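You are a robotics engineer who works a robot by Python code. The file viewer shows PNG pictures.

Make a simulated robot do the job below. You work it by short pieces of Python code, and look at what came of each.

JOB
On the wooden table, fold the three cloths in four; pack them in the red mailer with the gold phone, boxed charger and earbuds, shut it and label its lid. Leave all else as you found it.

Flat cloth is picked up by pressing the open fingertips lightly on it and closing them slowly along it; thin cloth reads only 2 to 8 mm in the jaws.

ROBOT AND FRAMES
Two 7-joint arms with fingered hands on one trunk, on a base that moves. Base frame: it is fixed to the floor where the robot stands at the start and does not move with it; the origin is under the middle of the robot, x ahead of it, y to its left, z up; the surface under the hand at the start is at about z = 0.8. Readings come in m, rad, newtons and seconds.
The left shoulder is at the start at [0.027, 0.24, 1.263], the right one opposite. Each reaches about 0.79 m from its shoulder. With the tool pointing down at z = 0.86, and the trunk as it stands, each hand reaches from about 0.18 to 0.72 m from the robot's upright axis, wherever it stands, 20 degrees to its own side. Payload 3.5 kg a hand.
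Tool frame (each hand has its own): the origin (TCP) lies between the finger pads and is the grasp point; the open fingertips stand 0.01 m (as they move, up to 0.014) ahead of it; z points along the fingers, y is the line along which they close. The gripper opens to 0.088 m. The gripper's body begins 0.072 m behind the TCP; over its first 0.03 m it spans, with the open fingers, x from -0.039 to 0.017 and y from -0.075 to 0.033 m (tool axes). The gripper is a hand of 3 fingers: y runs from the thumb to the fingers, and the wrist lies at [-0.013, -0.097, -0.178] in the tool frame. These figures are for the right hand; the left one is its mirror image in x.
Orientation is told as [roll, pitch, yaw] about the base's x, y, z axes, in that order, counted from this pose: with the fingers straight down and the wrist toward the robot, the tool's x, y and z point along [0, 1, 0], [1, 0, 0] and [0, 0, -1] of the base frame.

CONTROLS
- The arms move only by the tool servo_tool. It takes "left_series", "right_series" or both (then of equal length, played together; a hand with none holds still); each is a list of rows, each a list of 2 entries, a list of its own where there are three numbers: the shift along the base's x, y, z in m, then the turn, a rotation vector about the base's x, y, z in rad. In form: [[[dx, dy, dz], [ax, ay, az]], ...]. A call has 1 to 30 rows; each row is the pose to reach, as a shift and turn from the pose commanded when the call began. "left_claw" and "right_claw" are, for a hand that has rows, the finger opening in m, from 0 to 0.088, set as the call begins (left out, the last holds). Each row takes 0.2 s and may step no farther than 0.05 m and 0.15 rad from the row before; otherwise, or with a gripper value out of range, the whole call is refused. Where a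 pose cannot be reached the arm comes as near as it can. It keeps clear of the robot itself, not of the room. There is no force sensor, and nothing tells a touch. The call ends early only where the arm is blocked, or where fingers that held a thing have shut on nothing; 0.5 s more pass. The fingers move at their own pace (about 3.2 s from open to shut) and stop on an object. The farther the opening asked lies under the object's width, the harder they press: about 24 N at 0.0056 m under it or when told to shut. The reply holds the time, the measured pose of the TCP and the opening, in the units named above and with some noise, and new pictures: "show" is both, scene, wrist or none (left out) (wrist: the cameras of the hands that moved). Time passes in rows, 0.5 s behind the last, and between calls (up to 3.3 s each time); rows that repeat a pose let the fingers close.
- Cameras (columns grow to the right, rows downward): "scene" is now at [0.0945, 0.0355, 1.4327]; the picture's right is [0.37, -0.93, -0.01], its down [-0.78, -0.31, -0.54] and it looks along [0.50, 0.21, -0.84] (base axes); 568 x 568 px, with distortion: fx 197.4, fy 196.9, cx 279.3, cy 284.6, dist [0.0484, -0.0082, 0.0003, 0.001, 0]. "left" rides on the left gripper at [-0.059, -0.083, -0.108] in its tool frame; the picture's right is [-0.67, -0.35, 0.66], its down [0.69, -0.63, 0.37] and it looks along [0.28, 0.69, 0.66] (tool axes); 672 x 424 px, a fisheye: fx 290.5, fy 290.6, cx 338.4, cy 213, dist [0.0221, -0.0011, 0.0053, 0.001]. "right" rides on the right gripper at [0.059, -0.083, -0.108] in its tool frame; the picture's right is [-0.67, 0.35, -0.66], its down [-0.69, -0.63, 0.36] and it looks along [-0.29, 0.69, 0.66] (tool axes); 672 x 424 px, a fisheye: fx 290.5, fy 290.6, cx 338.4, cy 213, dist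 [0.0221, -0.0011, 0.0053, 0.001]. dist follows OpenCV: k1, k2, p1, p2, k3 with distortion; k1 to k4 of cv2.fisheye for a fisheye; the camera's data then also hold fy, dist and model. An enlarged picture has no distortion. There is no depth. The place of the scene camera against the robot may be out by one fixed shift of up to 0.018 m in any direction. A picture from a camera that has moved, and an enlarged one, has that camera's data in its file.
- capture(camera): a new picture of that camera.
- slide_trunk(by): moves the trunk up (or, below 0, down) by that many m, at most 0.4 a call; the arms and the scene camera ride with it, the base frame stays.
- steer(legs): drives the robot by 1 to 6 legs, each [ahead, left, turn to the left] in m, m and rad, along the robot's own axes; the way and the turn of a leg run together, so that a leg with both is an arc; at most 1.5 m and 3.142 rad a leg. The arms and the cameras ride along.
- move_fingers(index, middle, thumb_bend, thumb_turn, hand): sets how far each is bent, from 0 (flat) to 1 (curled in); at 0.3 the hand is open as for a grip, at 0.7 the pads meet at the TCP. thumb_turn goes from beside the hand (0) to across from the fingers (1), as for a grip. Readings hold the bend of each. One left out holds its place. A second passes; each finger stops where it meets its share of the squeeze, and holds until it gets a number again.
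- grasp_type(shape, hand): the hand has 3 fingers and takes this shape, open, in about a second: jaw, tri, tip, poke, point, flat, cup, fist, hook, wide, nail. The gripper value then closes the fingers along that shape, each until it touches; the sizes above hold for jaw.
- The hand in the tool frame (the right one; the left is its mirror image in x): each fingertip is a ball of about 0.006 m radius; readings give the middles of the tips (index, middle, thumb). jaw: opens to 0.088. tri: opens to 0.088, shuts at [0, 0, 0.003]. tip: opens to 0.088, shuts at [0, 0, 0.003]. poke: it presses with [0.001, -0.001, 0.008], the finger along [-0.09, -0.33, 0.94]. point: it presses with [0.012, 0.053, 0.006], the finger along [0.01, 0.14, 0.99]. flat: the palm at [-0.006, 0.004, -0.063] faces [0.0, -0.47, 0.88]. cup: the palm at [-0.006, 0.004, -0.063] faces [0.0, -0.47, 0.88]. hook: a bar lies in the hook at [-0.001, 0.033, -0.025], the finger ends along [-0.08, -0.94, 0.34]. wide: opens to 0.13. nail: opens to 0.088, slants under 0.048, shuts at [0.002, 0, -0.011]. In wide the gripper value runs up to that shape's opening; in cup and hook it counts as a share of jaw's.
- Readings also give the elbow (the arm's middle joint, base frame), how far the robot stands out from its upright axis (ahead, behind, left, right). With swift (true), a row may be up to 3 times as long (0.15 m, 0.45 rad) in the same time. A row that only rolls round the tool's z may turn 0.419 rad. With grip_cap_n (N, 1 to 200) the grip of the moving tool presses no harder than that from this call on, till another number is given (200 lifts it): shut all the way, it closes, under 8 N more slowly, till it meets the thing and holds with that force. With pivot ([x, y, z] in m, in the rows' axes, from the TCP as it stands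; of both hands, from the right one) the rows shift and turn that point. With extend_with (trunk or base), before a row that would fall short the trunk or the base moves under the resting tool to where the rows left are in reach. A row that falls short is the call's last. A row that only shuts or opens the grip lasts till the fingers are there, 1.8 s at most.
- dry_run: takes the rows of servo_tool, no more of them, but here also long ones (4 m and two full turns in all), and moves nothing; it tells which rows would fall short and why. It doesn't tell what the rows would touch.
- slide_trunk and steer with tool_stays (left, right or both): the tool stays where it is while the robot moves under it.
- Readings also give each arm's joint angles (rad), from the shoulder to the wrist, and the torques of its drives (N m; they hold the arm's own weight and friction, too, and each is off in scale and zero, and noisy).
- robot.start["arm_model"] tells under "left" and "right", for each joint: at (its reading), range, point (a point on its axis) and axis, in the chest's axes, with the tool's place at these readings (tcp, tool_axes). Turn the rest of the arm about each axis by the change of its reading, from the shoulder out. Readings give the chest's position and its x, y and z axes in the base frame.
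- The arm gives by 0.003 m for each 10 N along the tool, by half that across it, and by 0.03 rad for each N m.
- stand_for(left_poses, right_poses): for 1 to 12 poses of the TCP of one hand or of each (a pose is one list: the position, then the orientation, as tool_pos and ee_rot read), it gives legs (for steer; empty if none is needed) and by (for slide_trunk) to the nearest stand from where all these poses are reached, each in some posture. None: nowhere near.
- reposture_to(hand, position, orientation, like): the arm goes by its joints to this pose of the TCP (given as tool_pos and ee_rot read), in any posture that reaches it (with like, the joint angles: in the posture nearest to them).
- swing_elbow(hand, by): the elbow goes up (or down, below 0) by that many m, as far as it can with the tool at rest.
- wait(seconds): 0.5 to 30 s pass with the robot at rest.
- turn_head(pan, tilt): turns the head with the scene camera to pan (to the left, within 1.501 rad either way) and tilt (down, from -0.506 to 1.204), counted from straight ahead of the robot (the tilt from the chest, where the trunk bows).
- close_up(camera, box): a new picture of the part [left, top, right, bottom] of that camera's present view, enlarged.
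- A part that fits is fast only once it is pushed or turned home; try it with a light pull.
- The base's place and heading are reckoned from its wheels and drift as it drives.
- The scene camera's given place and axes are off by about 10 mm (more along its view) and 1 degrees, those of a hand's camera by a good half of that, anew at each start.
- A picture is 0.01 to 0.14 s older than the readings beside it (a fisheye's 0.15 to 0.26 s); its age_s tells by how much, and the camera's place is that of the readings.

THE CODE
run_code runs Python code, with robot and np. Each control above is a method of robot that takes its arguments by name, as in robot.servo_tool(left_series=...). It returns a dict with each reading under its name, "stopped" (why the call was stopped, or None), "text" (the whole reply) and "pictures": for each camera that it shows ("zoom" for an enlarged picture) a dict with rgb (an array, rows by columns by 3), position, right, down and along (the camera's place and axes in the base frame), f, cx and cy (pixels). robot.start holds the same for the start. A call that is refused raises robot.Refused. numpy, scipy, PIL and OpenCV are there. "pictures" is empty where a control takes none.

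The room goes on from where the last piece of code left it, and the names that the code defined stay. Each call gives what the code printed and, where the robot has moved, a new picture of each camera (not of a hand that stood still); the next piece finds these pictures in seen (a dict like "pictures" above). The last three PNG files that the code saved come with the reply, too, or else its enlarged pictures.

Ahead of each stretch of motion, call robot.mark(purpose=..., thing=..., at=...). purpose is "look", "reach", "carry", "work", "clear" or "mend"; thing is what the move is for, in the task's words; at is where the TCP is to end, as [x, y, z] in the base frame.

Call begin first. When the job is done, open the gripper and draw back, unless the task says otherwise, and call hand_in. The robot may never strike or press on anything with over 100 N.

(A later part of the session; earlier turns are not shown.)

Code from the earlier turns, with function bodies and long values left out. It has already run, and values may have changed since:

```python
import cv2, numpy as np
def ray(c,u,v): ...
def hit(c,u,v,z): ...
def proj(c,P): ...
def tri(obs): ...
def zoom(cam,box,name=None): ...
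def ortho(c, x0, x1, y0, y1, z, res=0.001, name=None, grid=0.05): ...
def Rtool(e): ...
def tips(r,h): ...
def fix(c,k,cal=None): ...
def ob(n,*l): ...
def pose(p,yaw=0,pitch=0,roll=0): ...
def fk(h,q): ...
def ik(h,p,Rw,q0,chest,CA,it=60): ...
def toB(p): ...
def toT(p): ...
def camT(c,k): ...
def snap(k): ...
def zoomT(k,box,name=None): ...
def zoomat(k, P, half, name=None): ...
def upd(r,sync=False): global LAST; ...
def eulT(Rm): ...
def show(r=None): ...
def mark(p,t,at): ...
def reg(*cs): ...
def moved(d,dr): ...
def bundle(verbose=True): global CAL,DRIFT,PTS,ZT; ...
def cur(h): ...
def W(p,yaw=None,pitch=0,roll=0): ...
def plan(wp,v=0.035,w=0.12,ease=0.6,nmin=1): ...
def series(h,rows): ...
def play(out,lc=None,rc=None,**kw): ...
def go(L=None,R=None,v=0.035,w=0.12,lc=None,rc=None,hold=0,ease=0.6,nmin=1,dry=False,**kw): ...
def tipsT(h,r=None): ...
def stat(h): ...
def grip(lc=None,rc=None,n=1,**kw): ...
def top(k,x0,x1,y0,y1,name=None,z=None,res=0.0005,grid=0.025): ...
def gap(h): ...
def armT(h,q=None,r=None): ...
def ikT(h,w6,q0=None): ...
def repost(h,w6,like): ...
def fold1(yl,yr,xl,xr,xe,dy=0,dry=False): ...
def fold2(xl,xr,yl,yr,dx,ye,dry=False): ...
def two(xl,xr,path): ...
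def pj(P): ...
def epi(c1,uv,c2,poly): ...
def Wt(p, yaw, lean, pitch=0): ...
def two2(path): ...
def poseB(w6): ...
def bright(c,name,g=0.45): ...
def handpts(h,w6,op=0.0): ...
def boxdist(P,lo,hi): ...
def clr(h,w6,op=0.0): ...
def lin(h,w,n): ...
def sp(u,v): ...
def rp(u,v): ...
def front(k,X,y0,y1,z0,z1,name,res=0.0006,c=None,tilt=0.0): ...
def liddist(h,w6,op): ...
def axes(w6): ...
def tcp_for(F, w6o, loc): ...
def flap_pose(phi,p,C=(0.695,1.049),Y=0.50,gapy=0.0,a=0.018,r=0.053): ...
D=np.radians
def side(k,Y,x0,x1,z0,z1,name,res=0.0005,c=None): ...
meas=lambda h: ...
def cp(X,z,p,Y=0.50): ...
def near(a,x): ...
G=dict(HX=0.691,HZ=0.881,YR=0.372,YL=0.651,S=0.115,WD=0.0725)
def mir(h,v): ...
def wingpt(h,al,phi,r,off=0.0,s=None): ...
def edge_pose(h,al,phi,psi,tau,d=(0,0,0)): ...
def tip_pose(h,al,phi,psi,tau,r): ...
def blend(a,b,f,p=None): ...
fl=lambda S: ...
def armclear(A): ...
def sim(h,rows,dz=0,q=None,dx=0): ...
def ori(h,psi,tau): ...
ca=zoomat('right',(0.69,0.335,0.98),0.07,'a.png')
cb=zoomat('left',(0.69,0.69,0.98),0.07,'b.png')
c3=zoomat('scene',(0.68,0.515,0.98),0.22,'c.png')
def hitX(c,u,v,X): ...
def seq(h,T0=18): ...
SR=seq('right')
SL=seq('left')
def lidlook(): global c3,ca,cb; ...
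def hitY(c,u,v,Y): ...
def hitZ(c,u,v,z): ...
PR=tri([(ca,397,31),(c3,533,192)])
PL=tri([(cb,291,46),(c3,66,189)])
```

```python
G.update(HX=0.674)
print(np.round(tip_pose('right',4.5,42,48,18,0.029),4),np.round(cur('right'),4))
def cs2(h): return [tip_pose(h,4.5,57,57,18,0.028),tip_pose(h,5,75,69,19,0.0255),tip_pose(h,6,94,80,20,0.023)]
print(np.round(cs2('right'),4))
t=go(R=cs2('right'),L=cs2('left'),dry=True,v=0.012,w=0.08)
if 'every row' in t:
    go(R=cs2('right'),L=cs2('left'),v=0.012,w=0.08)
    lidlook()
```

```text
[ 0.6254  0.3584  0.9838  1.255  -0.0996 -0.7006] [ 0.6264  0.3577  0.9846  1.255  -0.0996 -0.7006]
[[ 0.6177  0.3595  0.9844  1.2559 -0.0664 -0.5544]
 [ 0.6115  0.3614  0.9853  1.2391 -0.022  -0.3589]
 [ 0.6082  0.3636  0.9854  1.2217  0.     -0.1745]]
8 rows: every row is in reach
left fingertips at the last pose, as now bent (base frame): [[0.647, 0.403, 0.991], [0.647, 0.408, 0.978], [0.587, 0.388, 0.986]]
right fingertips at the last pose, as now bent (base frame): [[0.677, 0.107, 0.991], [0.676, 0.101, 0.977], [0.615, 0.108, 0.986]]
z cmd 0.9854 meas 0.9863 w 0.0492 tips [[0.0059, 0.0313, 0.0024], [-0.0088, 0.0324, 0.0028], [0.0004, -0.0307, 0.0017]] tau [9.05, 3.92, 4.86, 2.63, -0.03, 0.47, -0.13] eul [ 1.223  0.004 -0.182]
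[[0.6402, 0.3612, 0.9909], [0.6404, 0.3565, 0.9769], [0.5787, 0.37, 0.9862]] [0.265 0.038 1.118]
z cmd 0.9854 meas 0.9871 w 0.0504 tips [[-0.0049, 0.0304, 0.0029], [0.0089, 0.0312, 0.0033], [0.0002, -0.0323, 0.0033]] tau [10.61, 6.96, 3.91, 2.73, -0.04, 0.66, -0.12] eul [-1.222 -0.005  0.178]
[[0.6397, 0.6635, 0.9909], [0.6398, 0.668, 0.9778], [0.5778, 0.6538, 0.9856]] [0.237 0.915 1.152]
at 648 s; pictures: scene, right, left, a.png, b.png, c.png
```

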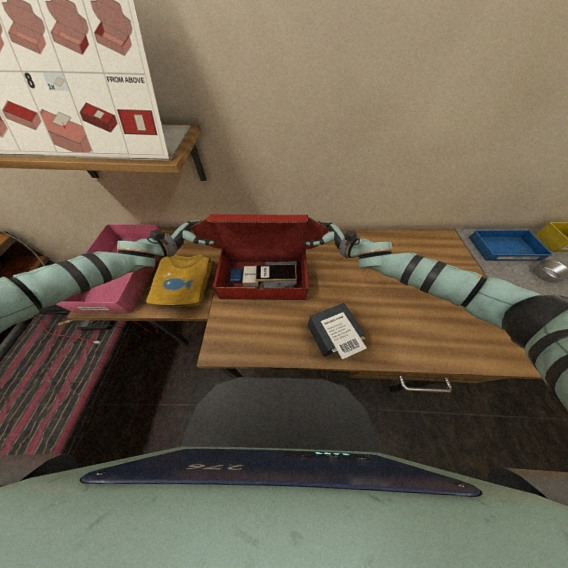

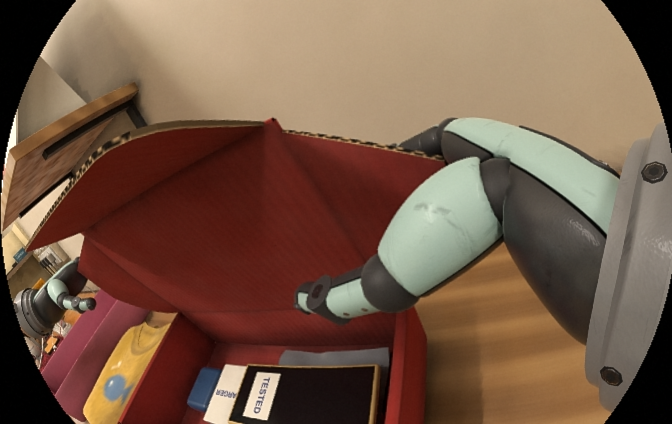

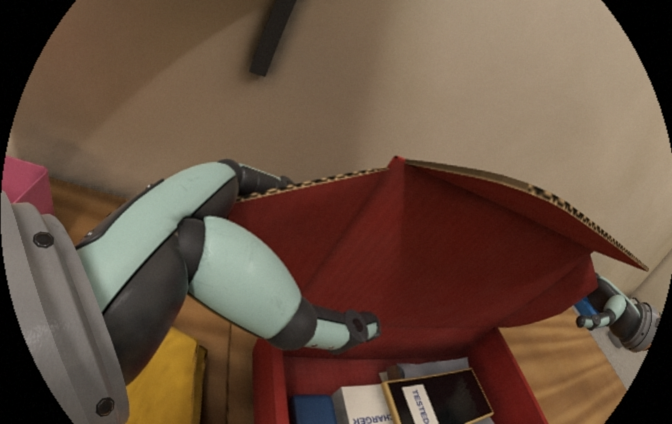

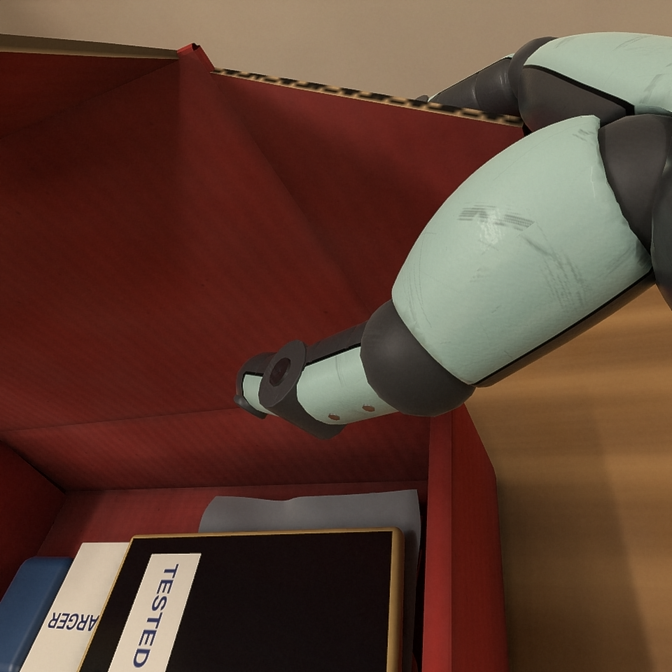

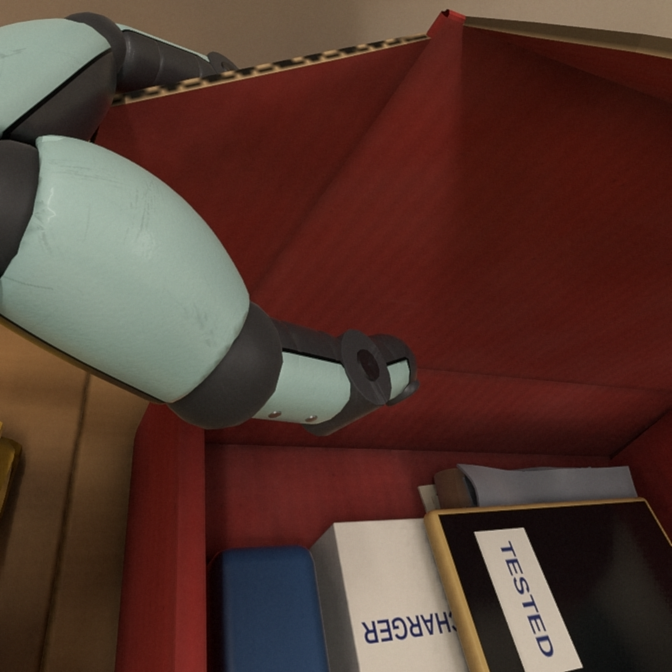

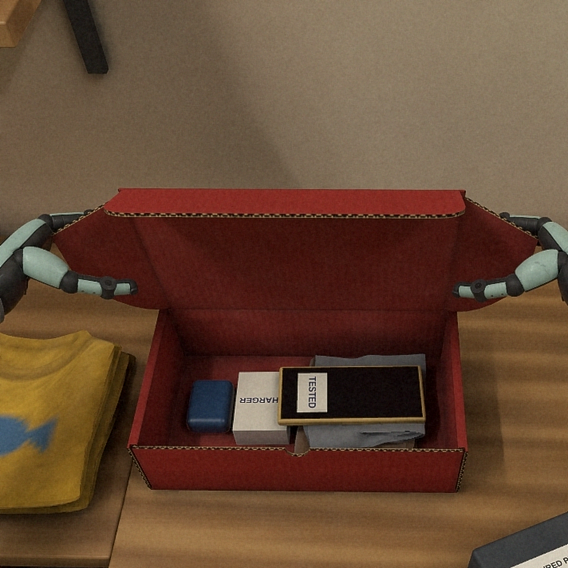

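```python
print('tips',tri([(ca,524,122),(c3,538,238)]),tri([(cb,105,103),(c3,52,236)]))
print('notch',tri([(ca,192,44),(c3,465,191)]),tri([(cb,447,10),(c3,119,189)]))
print('front corners',[np.round(hit(c3,*p,0.883),4) for p in [(129,445),(467,450)]],'bottom',[np.round(hit(c3,*p,0.8),4) for p in [(151,489),(458,491)]])
top('scene',0.25,0.72,0.18,0.72,'a.png',z=0.883,res=0.0007)
print(LAST['right_joint angles'],LAST['left_joint angles'])
```

```text
tips (array([0.6086, 0.3065, 1.0147]), [0.0007269835291318055, 0.0007269835291317601]) (array([0.6134, 0.7208, 1.0125]), [0.0008419304290194411, 0.0008419304290194674])
notch (array([0.6254, 0.3708, 1.0492]), [0.0008755335103575818, 0.0008755335103576363]) (array([0.6288, 0.6556, 1.0479]), [0.0002765964587359839, 0.0002765964587357028])
front corners [array([0.4832, 0.6669, 0.883 ]), array([0.4793, 0.3606, 0.883 ])] bottom [array([0.4832, 0.6685, 0.8   ]), array([0.4825, 0.3597, 0.8   ])]
[0.782, 0.792, -1.049, 1.478, 0.148, -0.075, 2.339] [0.703, 1.045, -1.026, 1.412, 0.049, 0.265, 2.342]
at 648 s; pictures: a.png
```

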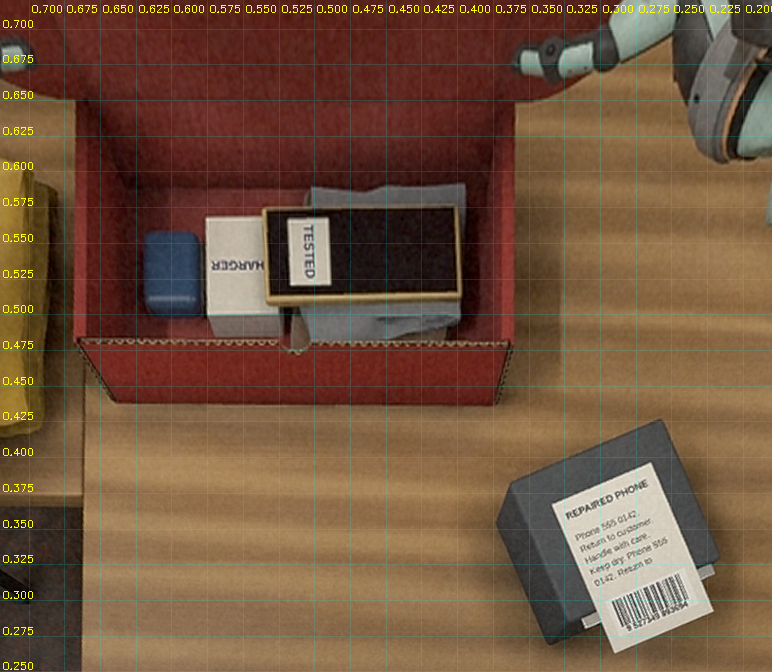

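```python
def mk(h,PS,HX1,T0=18):
    dx=0.002*(1 if h=='left' else -1)
    G['HX']=0.653+dx
    out=[tip_pose(h,4,16,62,19,0.040)]
    out[0][0]+=0.006
    out+=[edge_pose(h,2,12,36,T0,d=(0.003,-0.004,0)),edge_pose(h,2,14,17,T0)]
    G['HX']=HX1+0.012; push=[edge_pose(h,0,20,PS,T0)]
    G['HX']=HX1
    Cc=[edge_pose(h,0,35,PS,T0),edge_pose(h,0,50,PS+1,T0),edge_pose(h,0,62,PS+3,T0),tip_pose(h,1,76,PS+18,T0,0.043),tip_pose(h,2,88,PS+38,19,0.041),tip_pose(h,4,96,72,20,0.038)]
    return out,push,Cc
for g in (10,20):
  for PS in (10,13):
    GAM=D(g); MR=mk('right',PS,0.69); ML=mk('left',PS,0.69)
    R_=sum(MR,[]); L_=sum(ML,[])
    o=plan({'right':R_,'left':L_}); s={h:sim(h,o[h]) for h in o}
    print(g,PS,{h:(round(min(x[0] for x in s[h]),3),round(max(x[1] for x in s[h]),4),round(max(x[2][6] for x in s[h]),2),round(min(x[3][2] for x in s[h]),3)) for h in s})
    t=go(R=R_,L=L_,dry=True)
```

```text
10 10 {'right': (np.float64(0.052), np.float64(0.0003), np.float64(2.95), np.float64(0.984)), 'left': (np.float64(0.128), np.float64(0.0003), np.float64(2.62), np.float64(0.974))}
24 rows: every row is in reach
left fingertips at the last pose, as now bent (base frame): [[0.653, 0.401, 0.991], [0.652, 0.406, 0.978], [0.594, 0.378, 0.985]]
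right fingertips at the last pose, as now bent (base frame): [[0.681, 0.109, 0.991], [0.681, 0.104, 0.977], [0.62, 0.12, 0.985]]
10 13 {'right': (np.float64(0.052), np.float64(0.0003), np.float64(2.89), np.float64(0.984)), 'left': (np.float64(0.128), np.float64(0.0003), np.float64(2.56), np.float64(0.975))}
23 rows: every row is in reach
left fingertips at the last pose, as now bent (base frame): [[0.653, 0.401, 0.991], [0.652, 0.406, 0.978], [0.594, 0.378, 0.985]]
right fingertips at the last pose, as now bent (base frame): [[0.681, 0.109, 0.991], [0.681, 0.104, 0.977], [0.62, 0.12, 0.985]]
20 10 {'right': (np.float64(0.043), np.float64(0.0003), np.float64(2.91), np.float64(0.979)), 'left': (np.float64(0.122), np.float64(0.0003), np.float64(2.55), np.float64(0.971))}
24 rows: every row is in reach
left fingertips at the last pose, as now bent (base frame): [[0.653, 0.401, 0.991], [0.652, 0.406, 0.978], [0.594, 0.378, 0.984]]
right fingertips at the last pose, as now bent (base frame): [[0.681, 0.109, 0.991], [0.681, 0.104, 0.977], [0.62, 0.119, 0.984]]
20 13 {'right': (np.float64(0.043), np.float64(0.0003), np.float64(2.84), np.float64(0.979)), 'left': (np.float64(0.122), np.float64(0.0003), np.float64(2.43), np.float64(0.971))}
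23 rows: every row is in reach
left fingertips at the last pose, as now bent (base frame): [[0.653, 0.401, 0.991], [0.652, 0.406, 0.978], [0.594, 0.378, 0.984]]
right fingertips at the last pose, as now bent (base frame): [[0.681, 0.109, 0.991], [0.681, 0.104, 0.977], [0.62, 0.119, 0.984]]
at 648 s; pictures: scene
```

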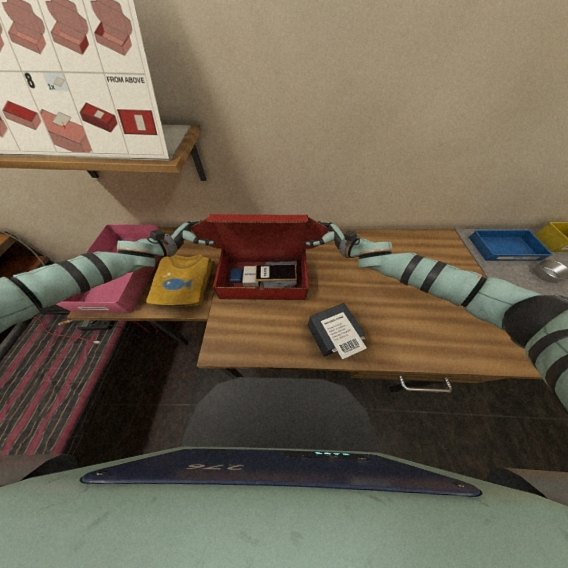

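```python
GAM=D(10); MR=mk('right',10,0.69); ML=mk('left',10,0.69)
mark('mend','red mailer',MR[1][0][:3])
go(R=MR[0],L=ML[0],v=0.016,w=0.11)
lidlook()
```

```text
z cmd 0.9790 meas 0.9793 w 0.05 tips [[0.0058, 0.0309, 0.0042], [-0.0095, 0.0313, 0.0032], [0.0004, -0.0307, 0.0017]] tau [6.71, -1.54, 0.51, 4.84, -0.33, 0.07, -0.13] eul [ 1.25  -0.162 -1.222]
[[0.6555, 0.3115, 0.9884], [0.6509, 0.307, 0.9745], [0.6311, 0.3666, 0.9742]] [0.186 0.241 0.992]
z cmd 0.9790 meas 0.9798 w 0.0502 tips [[-0.0049, 0.0304, 0.0029], [0.0089, 0.0308, 0.0028], [0.0002, -0.0323, 0.0033]] tau [8.89, 0.9, -0.05, 5.39, -0.25, 0.14, -0.09] eul [-1.253 -0.167  1.22 ]
[[0.658, 0.7129, 0.9885], [0.6547, 0.7168, 0.9757], [0.6359, 0.656, 0.9732]] [0.164 0.703 0.978]
at 651 s; pictures: scene, right, left, a.png, b.png, c.png
```

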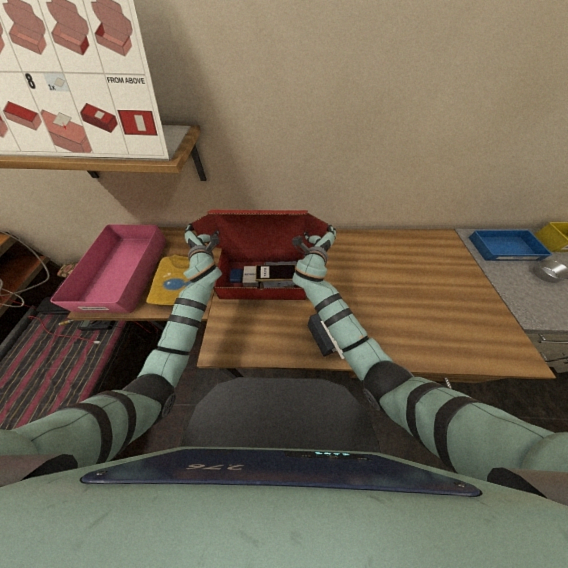

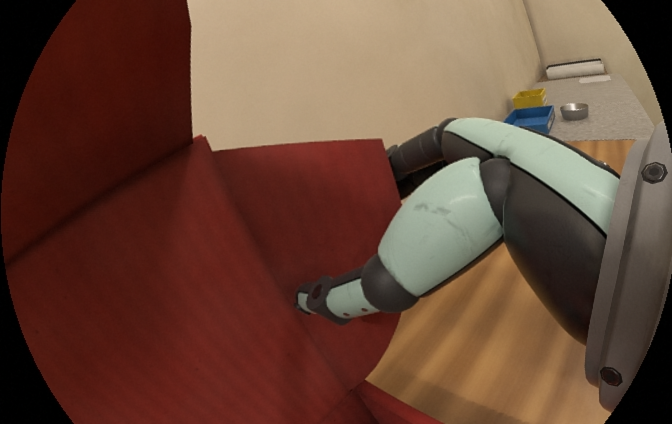

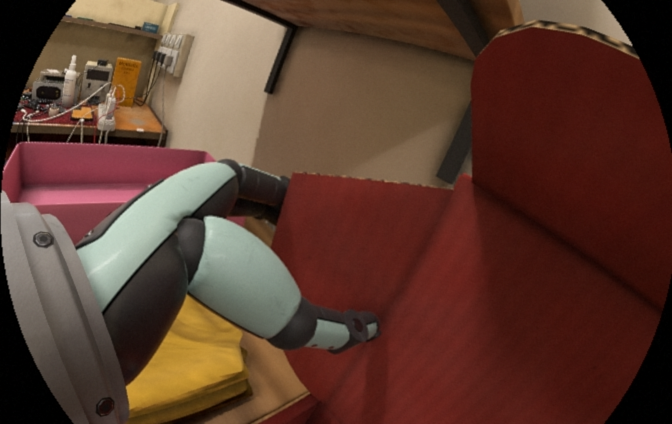

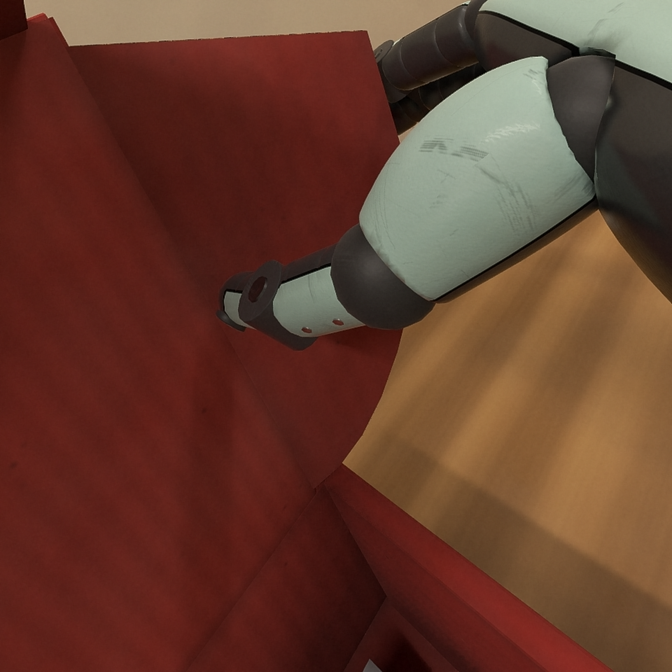

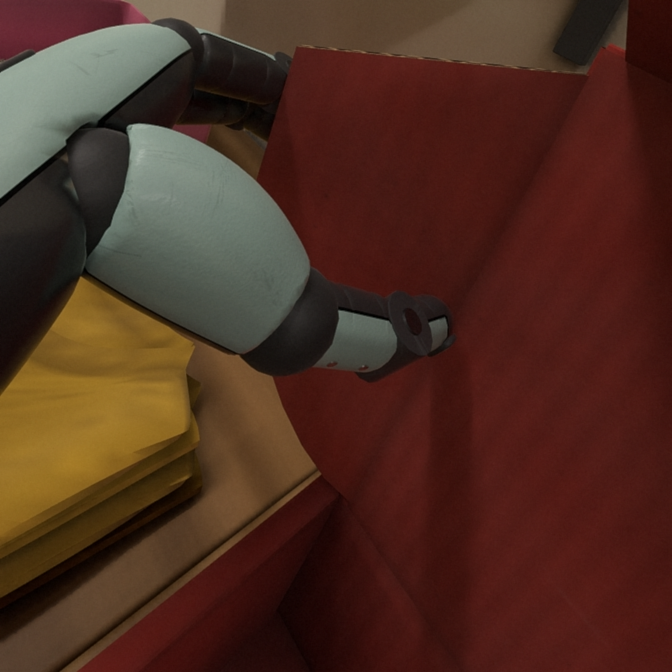

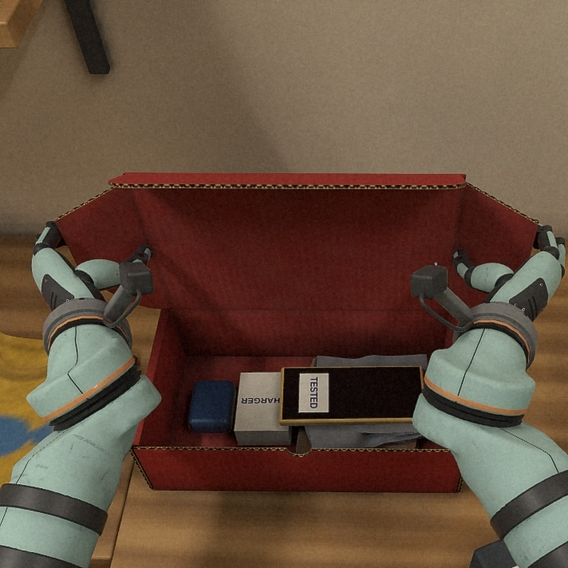

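```python
go(R=MR[1]+MR[2][:1],L=ML[1]+ML[2][:1],v=0.014,w=0.08)
lidlook()
print('front corners ...')
```

```text
z cmd 0.9796 meas 0.9799 w 0.0492 tips [[0.0044, 0.0306, 0.0032], [-0.0095, 0.0313, 0.0032], [-0.0003, -0.0323, 0.0018]] tau [8.75, -2.12, 0.39, 4.45, -0.51, 0.17, -0.16] eul [ 1.253 -0.162 -1.342]
[[0.6753, 0.3175, 0.988], [0.6717, 0.3137, 0.9751], [0.6587, 0.3766, 0.9739]] [0.229 0.251 1.016]
z cmd 0.9796 meas 0.9810 w 0.05 tips [[-0.0052, 0.0315, 0.0029], [0.0089, 0.0308, 0.0028], [0.0, -0.0309, 0.0029]] tau [9.98, -0.2, -1.78, 5.51, -0.29, 0.36, -0.13] eul [-1.255 -0.162  1.34 ]
[[0.6761, 0.7074, 0.9901], [0.6721, 0.7099, 0.9768], [0.6606, 0.6486, 0.9751]] [0.188 0.67  0.989]
front corners ...
at 652 s; pictures: scene, right, left, a.png, b.png, c.png
```

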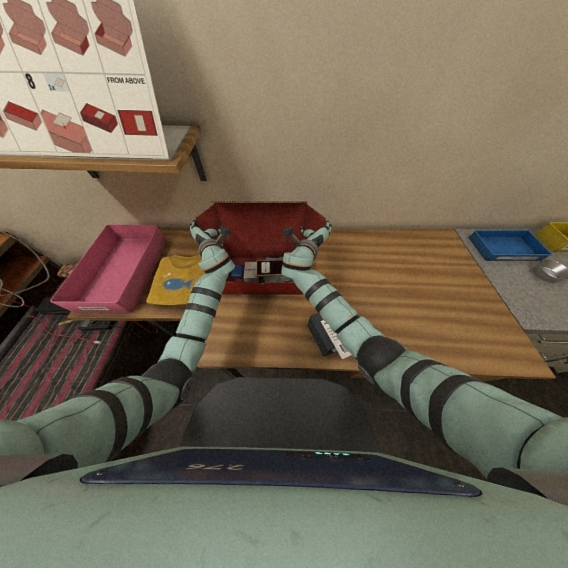

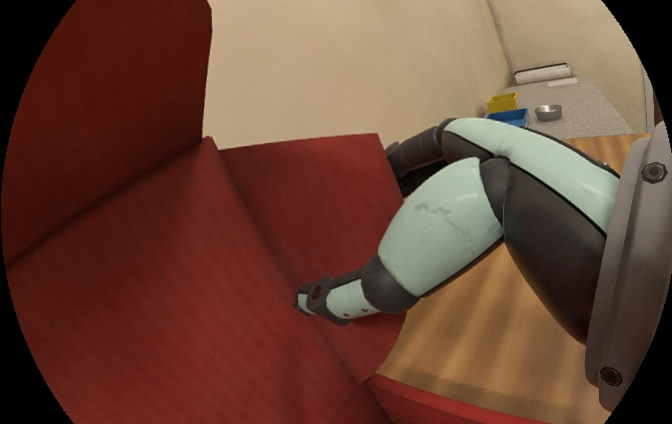

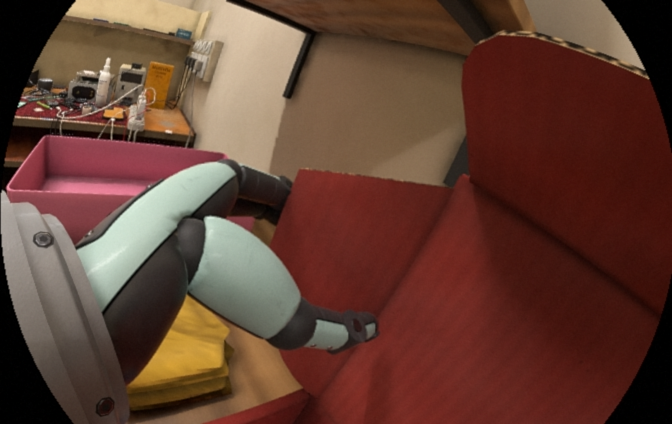

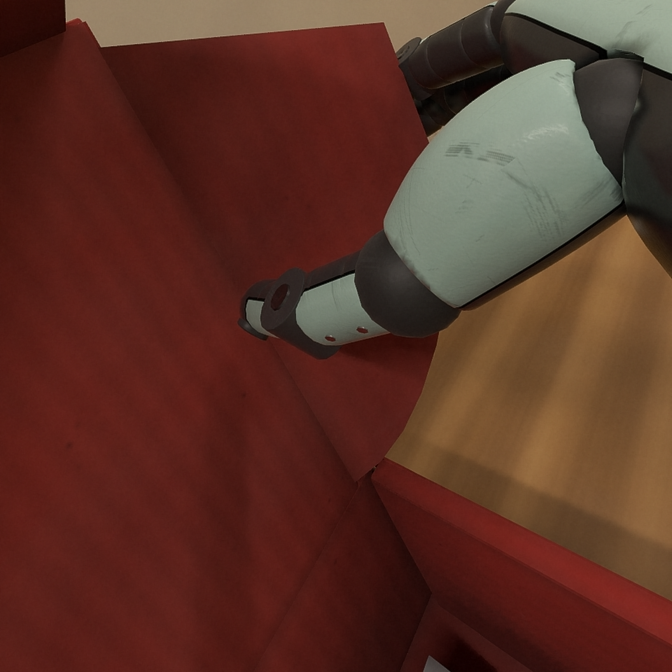

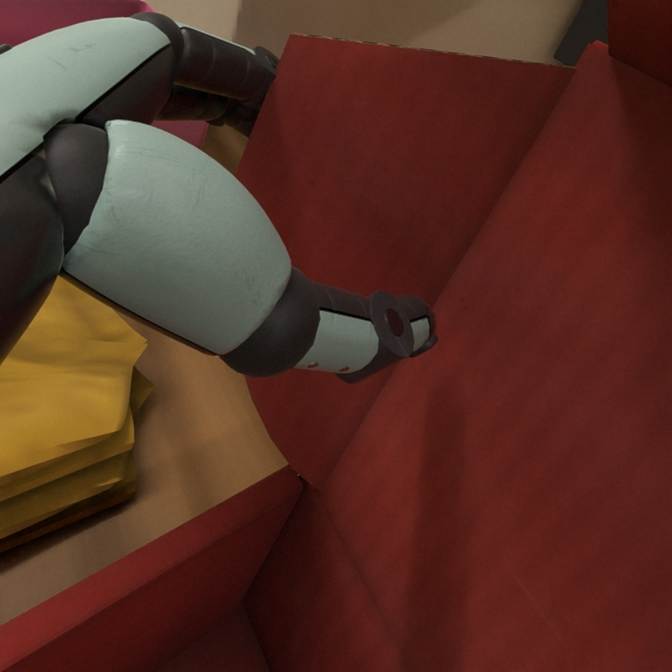

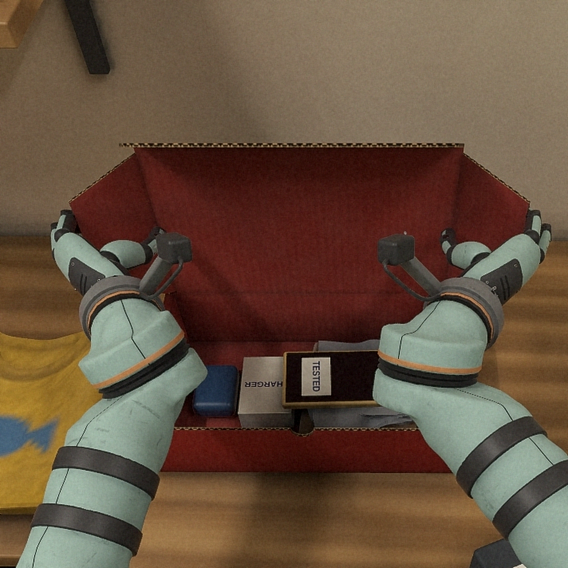

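```python
print('tips',tri([(ca,384,22),(c3,529,204)]),tri([(cb,290,34),(c3,69,201)]))
print('roots',hitY(ca,102,47,0.368),hitY(cb,575,67,0.656))
print('front',hit(c3,240,429,0.883),hit(c3,390,430,0.883))
```

```text
tips (array([0.6449, 0.3129, 1.0207]), [0.00043582365354587487, 0.0004358236535456277]) (array([0.6459, 0.7117, 1.0217]), [0.0005675863904040578, 0.0005675863904036816])
roots [0.683  0.368  1.0434] [0.6837 0.656  1.044 ]
front [0.5016 0.5693 0.883 ] [0.501  0.4312 0.883 ]
at 652 s; pictures: none, as the robot has not moved
```

```python
w=cur('right'); ct=axes(w).T@(np.array([0.643,0.3125,0.989])-w[:3]); w=cur('left'); ctl=axes(w).T@(np.array([0.644,0.712,0.989])-w[:3]); print(ct,ctl)
CTW=tuple((ct+ctl*[-1,1,1])/2); G['HX']=0.675
print(np.round(edge_pose('right',-3,35,10,18),4),np.round(cur('right'),4))
def c3p(h): return [edge_pose(h,-2,50,11,18),edge_pose(h,-1,65,13,18)]
t=go(R=c3p('right'),L=c3p('left'),dry=True,v=0.012)
if 'every row' in t:
    mark('work','red mailer',(0.55,0.368,0.91))
    go(R=c3p('right'),L=c3p('left'),v=0.011,w=0.08)
    lidlook()
```

```text
[-0.0043  0.0288 -0.0282] [ 0.0043  0.0299 -0.0274]
[ 0.6631  0.346   0.9814  1.2521 -0.1659 -1.3418] [ 0.6641  0.3458  0.9796  1.2521 -0.1659 -1.3418]
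4 rows: every row is in reach
left fingertips at the last pose, as now bent (base frame): [[0.654, 0.421, 0.99], [0.65, 0.424, 0.978], [0.642, 0.361, 0.976]]
right fingertips at the last pose, as now bent (base frame): [[0.686, 0.091, 0.99], [0.682, 0.087, 0.977], [0.661, 0.147, 0.976]]
z cmd 0.9806 meas 0.9811 w 0.0496 tips [[0.0051, 0.0307, 0.0026], [-0.0095, 0.0313, 0.0032], [-0.0003, -0.0323, 0.0018]] tau [7.73, -2.84, 0.7, 4.64, -0.56, 0.22, -0.21] eul [ 1.248 -0.162 -1.288]
[[0.6466, 0.3462, 0.99], [0.6435, 0.3423, 0.9763], [0.6271, 0.4044, 0.975]] [0.212 0.246 1.005]
z cmd 0.9806 meas 0.9815 w 0.0494 tips [[-0.0067, 0.0311, 0.0024], [0.0089, 0.0308, 0.0028], [0.0, -0.0309, 0.0029]] tau [9.61, -1.76, -1.48, 5.69, -0.34, 0.26, -0.19] eul [-1.255 -0.171  1.291]
[[0.6474, 0.6779, 0.9923], [0.6437, 0.6813, 0.9775], [0.6293, 0.6207, 0.9754]] [0.163 0.676 0.978]
at 654 s; pictures: scene, right, left, a.png, b.png, c.png
```

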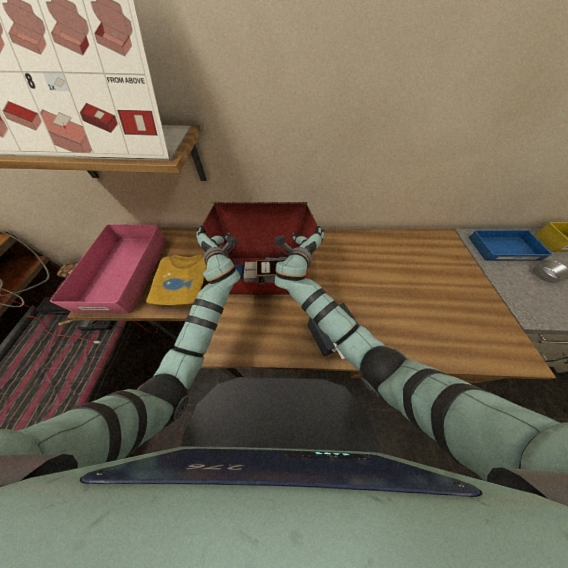

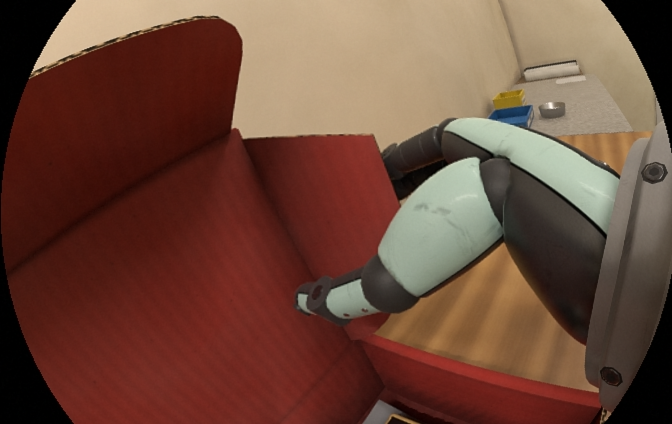

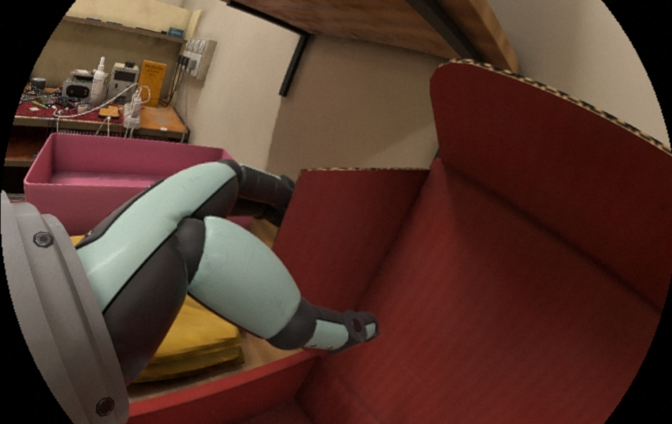

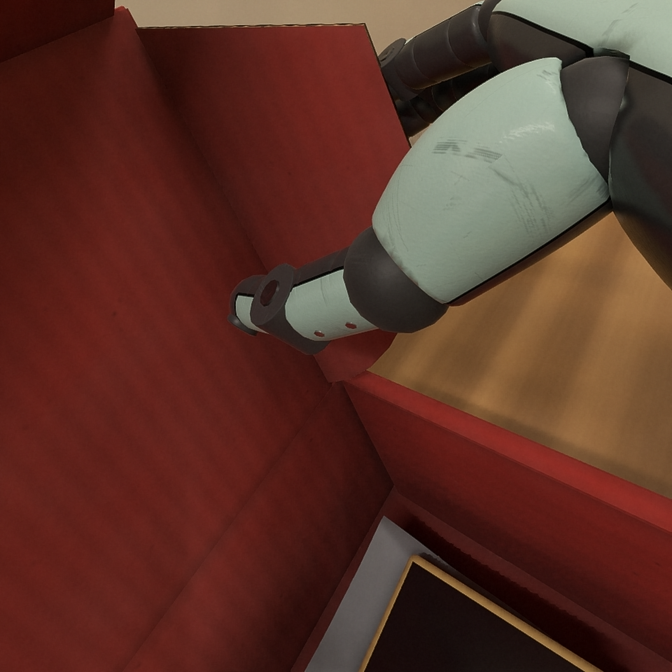

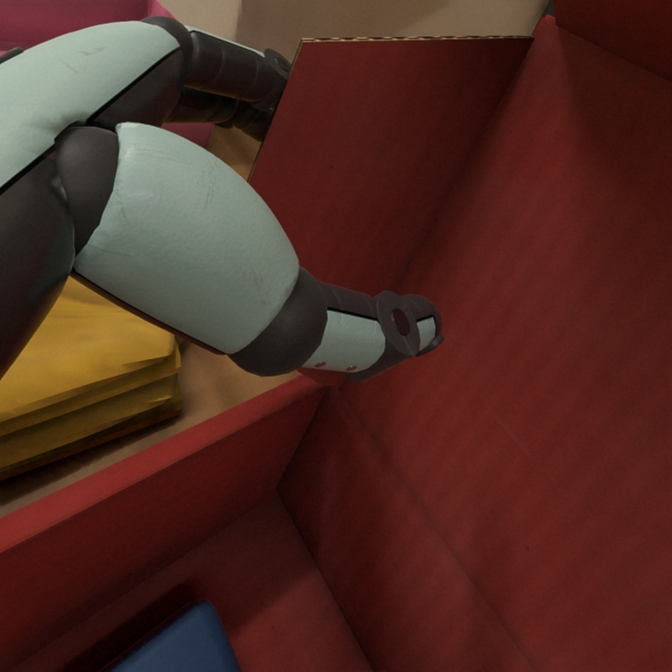

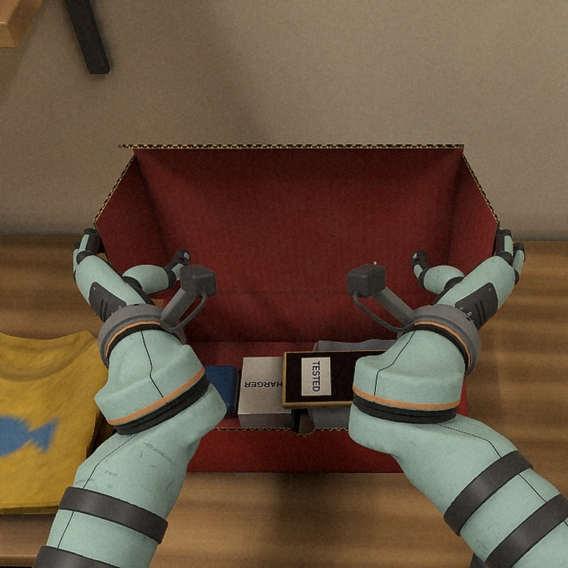

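```python
print('tips',tri([(ca,364,23),(c3,499,224)]),tri([(cb,301,40),(c3,94,224)]))
TIP=(0.005,0.031,0.003); G['S']=0.108
def c4p(h): return [tip_pose(h,-1,78,22,18,0.036),tip_pose(h,0,89,42,18,0.033),tip_pose(h,2,95,65,19,0.030),tip_pose(h,5,97,82,20,0.028)]
print(np.round(tip_pose('right',-1,65,13,18,0.037),4),np.round(cur('right'),4))
t=go(R=c4p('right'),L=c4p('left'),dry=True,v=0.012,w=0.1)
if 'every row' in t:
    go(R=c4p('right'),L=c4p('left'),v=0.011,w=0.1)
    lidlook()
```

```text
tips (array([0.6182, 0.3418, 1.0219]), [0.0009131152061226306, 0.0009131152061226747]) (array([0.6172, 0.6834, 1.0217]), [0.00027853379008486697, 0.0002785337900849442])
[ 0.634   0.3736  0.9816  1.2521 -0.1659 -1.2895] [ 0.6345  0.3736  0.9806  1.2521 -0.1659 -1.2895]
14 rows: every row is in reach
left fingertips at the last pose, as now bent (base frame): [[0.646, 0.401, 0.99], [0.645, 0.406, 0.976], [0.585, 0.388, 0.984]]
right fingertips at the last pose, as now bent (base frame): [[0.673, 0.108, 0.988], [0.674, 0.103, 0.975], [0.611, 0.108, 0.984]]
z cmd 0.9834 meas 0.9844 w 0.0492 tips [[0.0049, 0.0305, 0.0021], [-0.0097, 0.0311, 0.004], [-0.0003, -0.0323, 0.0018]] tau [9.41, 4.15, 5.15, 2.84, 0.0, 0.63, -0.13] eul [ 1.217  0.007 -0.143]
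[[0.6363, 0.3626, 0.9881], [0.6363, 0.3593, 0.9737], [0.5738, 0.3695, 0.9837]] [0.269 0.037 1.126]
z cmd 0.9834 meas 0.9847 w 0.0494 tips [[-0.0039, 0.0311, 0.0034], [0.0089, 0.0308, 0.0028], [0.0, -0.0309, 0.0029]] tau [11.84, 7.58, 4.89, 2.59, 0.17, 0.61, -0.09] eul [-1.227  0.     0.139]
[[0.6372, 0.6608, 0.9872], [0.6362, 0.6656, 0.9754], [0.5756, 0.654, 0.9837]] [0.243 0.915 1.159]
at 658 s; pictures: scene, right, left, a.png, b.png, c.png
```

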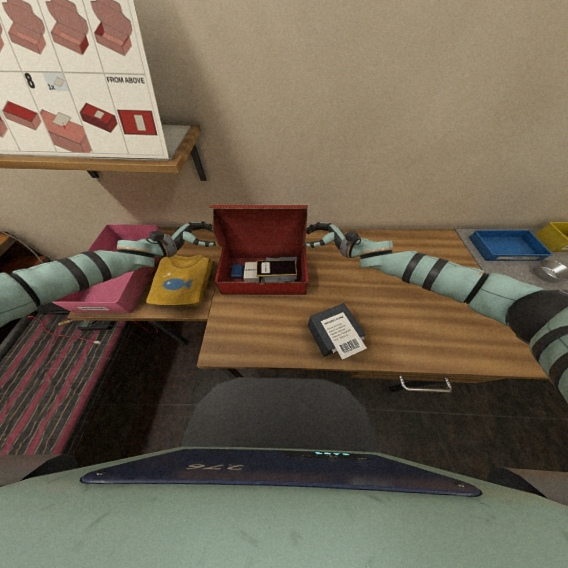

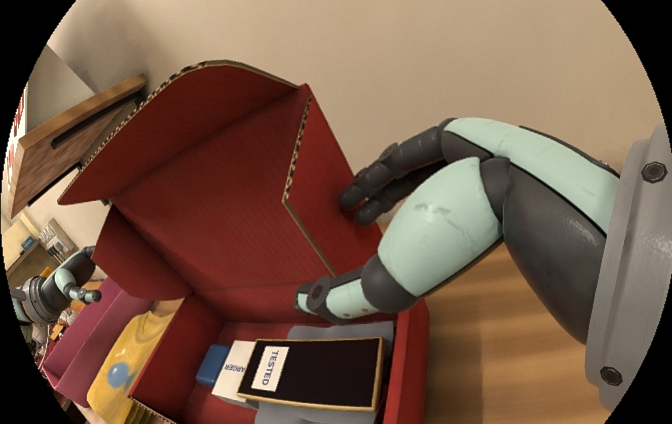

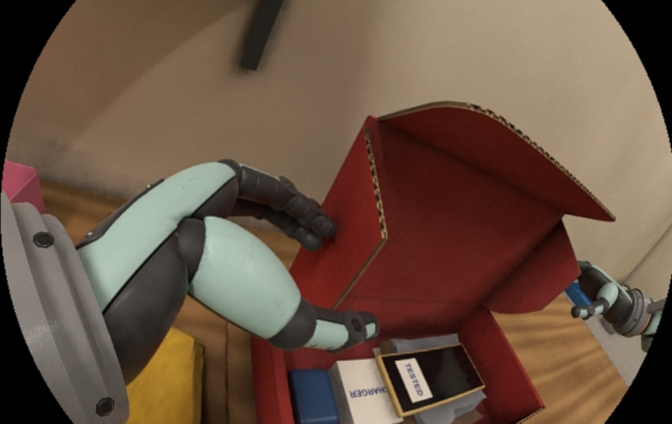

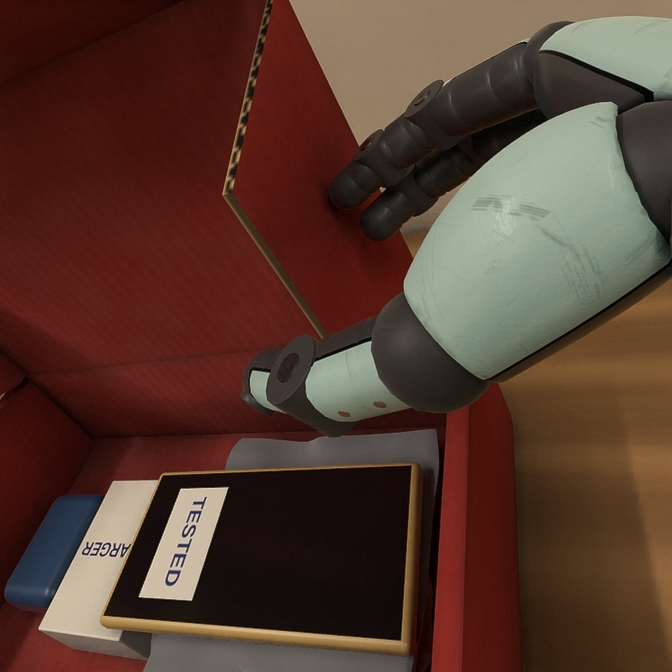

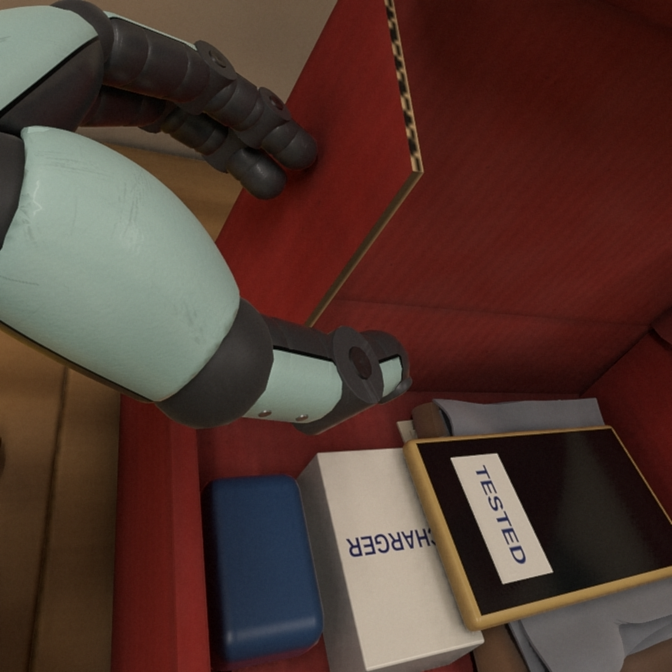

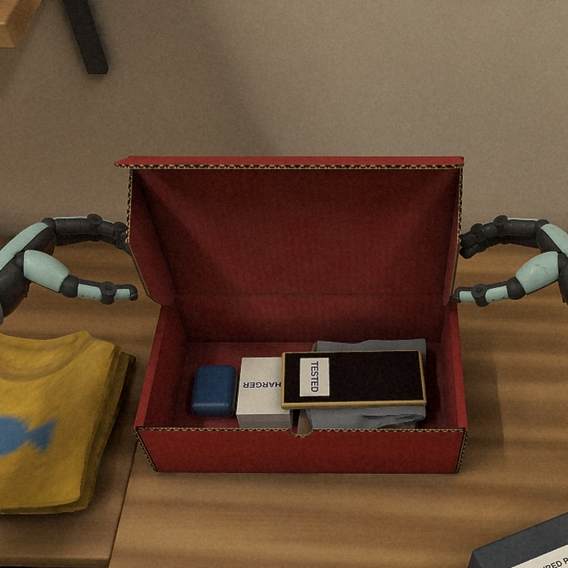

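```python
print('tips',tri([(ca,228,195),(c3,459,241)]),tri([(cb,419,173),(c3,127,240)]))
cr=snap('right'); cl=snap('left')
print('notch',tri([(cr,307,85),(c3,463,157)]),tri([(cl,370,117),(c3,129,156)]))
print('front',[np.round(hit(c3,*p,0.883),4) for p in [(135,428),(467,430)]])
top('scene',0.46,0.72,0.33,0.70,'a.png',z=0.883,res=0.0005)
```

```text
tips (array([0.602 , 0.3742, 1.0166]), [0.00026649741894805933, 0.000266497418947847]) (array([0.6023, 0.6527, 1.0161]), [0.0010055595859871777, 0.001005559585986858])
notch (array([0.6683, 0.3698, 1.0501]), [0.0002541671582600831, 0.0002541671582599372]) (array([0.6697, 0.6542, 1.0494]), [0.0004329165592820532, 0.00043291655928195813])
front [array([0.5022, 0.6648, 0.883 ]), array([0.5013, 0.3589, 0.883 ])]
at 658 s; pictures: a.png
```

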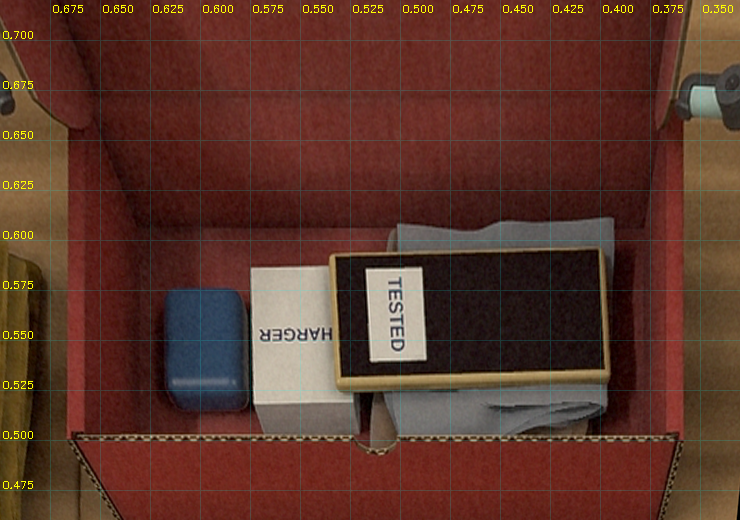

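```python
G.update(HX=0.674,S=0.107)
def dp(h,a,t,psi=87):
    w=tip_pose(h,a,96,psi,t,0.0345)
    if h=='left': w[1]-=0.0012
    return w
print(np.round(dp('right',1.7,20,82),4),np.round(cur('right'),4),np.round(dp('left',1.7,20,82),4),np.round(cur('left'),4))
def d1(h): return [dp(h,12,21,85),dp(h,24,23),dp(h,37,26)]
def d2(h): return [dp(h,47,29),dp(h,56,31)]
o=plan({'right':d1('right')+d2('right')}); s=sim('right',o['right']); print(min(x[0] for x in s))
t=go(R=d1('right')+d2('right'),L=d1('left')+d2('left'),dry=True,v=0.012,w=0.1)
if 'every row' in t:
    go(R=d1('right'),L=d1('left'),v=0.012,w=0.1)
    lidlook()
```

```text
[ 0.6044  0.3645  0.9842  1.2217  0.     -0.1396] [ 0.6057  0.3643  0.9834  1.2217  0.     -0.1396] [ 0.6044  0.6578  0.9842 -1.2217  0.      0.1396] [ 0.6057  0.6592  0.9834 -1.2217  0.      0.1396]
0.056603413925643636
11 rows: every row is in reach
left fingertips at the last pose, as now bent (base frame): [[0.575, 0.393, 0.914], [0.574, 0.4, 0.902], [0.513, 0.386, 0.91]]
right fingertips at the last pose, as now bent (base frame): [[0.603, 0.101, 0.913], [0.603, 0.095, 0.901], [0.54, 0.095, 0.91]]
z cmd 0.9432 meas 0.9440 w 0.0498 tips [[0.0042, 0.0308, 0.0041], [-0.0097, 0.0311, 0.004], [-0.0003, -0.0323, 0.0018]] tau [7.48, 5.96, 5.45, 1.6, -0.08, 0.29, -0.16] eul [ 1.117  0.003 -0.056]
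[[0.5813, 0.3662, 0.9459], [0.5812, 0.36, 0.9334], [0.518, 0.3657, 0.943]] [0.248 0.02  1.121]
z cmd 0.9432 meas 0.9448 w 0.05 tips [[-0.0052, 0.0316, 0.0047], [0.0089, 0.0308, 0.0028], [0.0, -0.0309, 0.0029]] tau [9.85, 9.28, 4.48, 1.0, 0.16, 0.25, -0.07] eul [-1.119 -0.004  0.057]
[[0.5828, 0.6568, 0.9476], [0.5816, 0.6646, 0.9357], [0.5202, 0.6571, 0.9434]] [0.218 0.929 1.157]
at 659 s; pictures: scene, right, left, a.png, b.png, c.png
```

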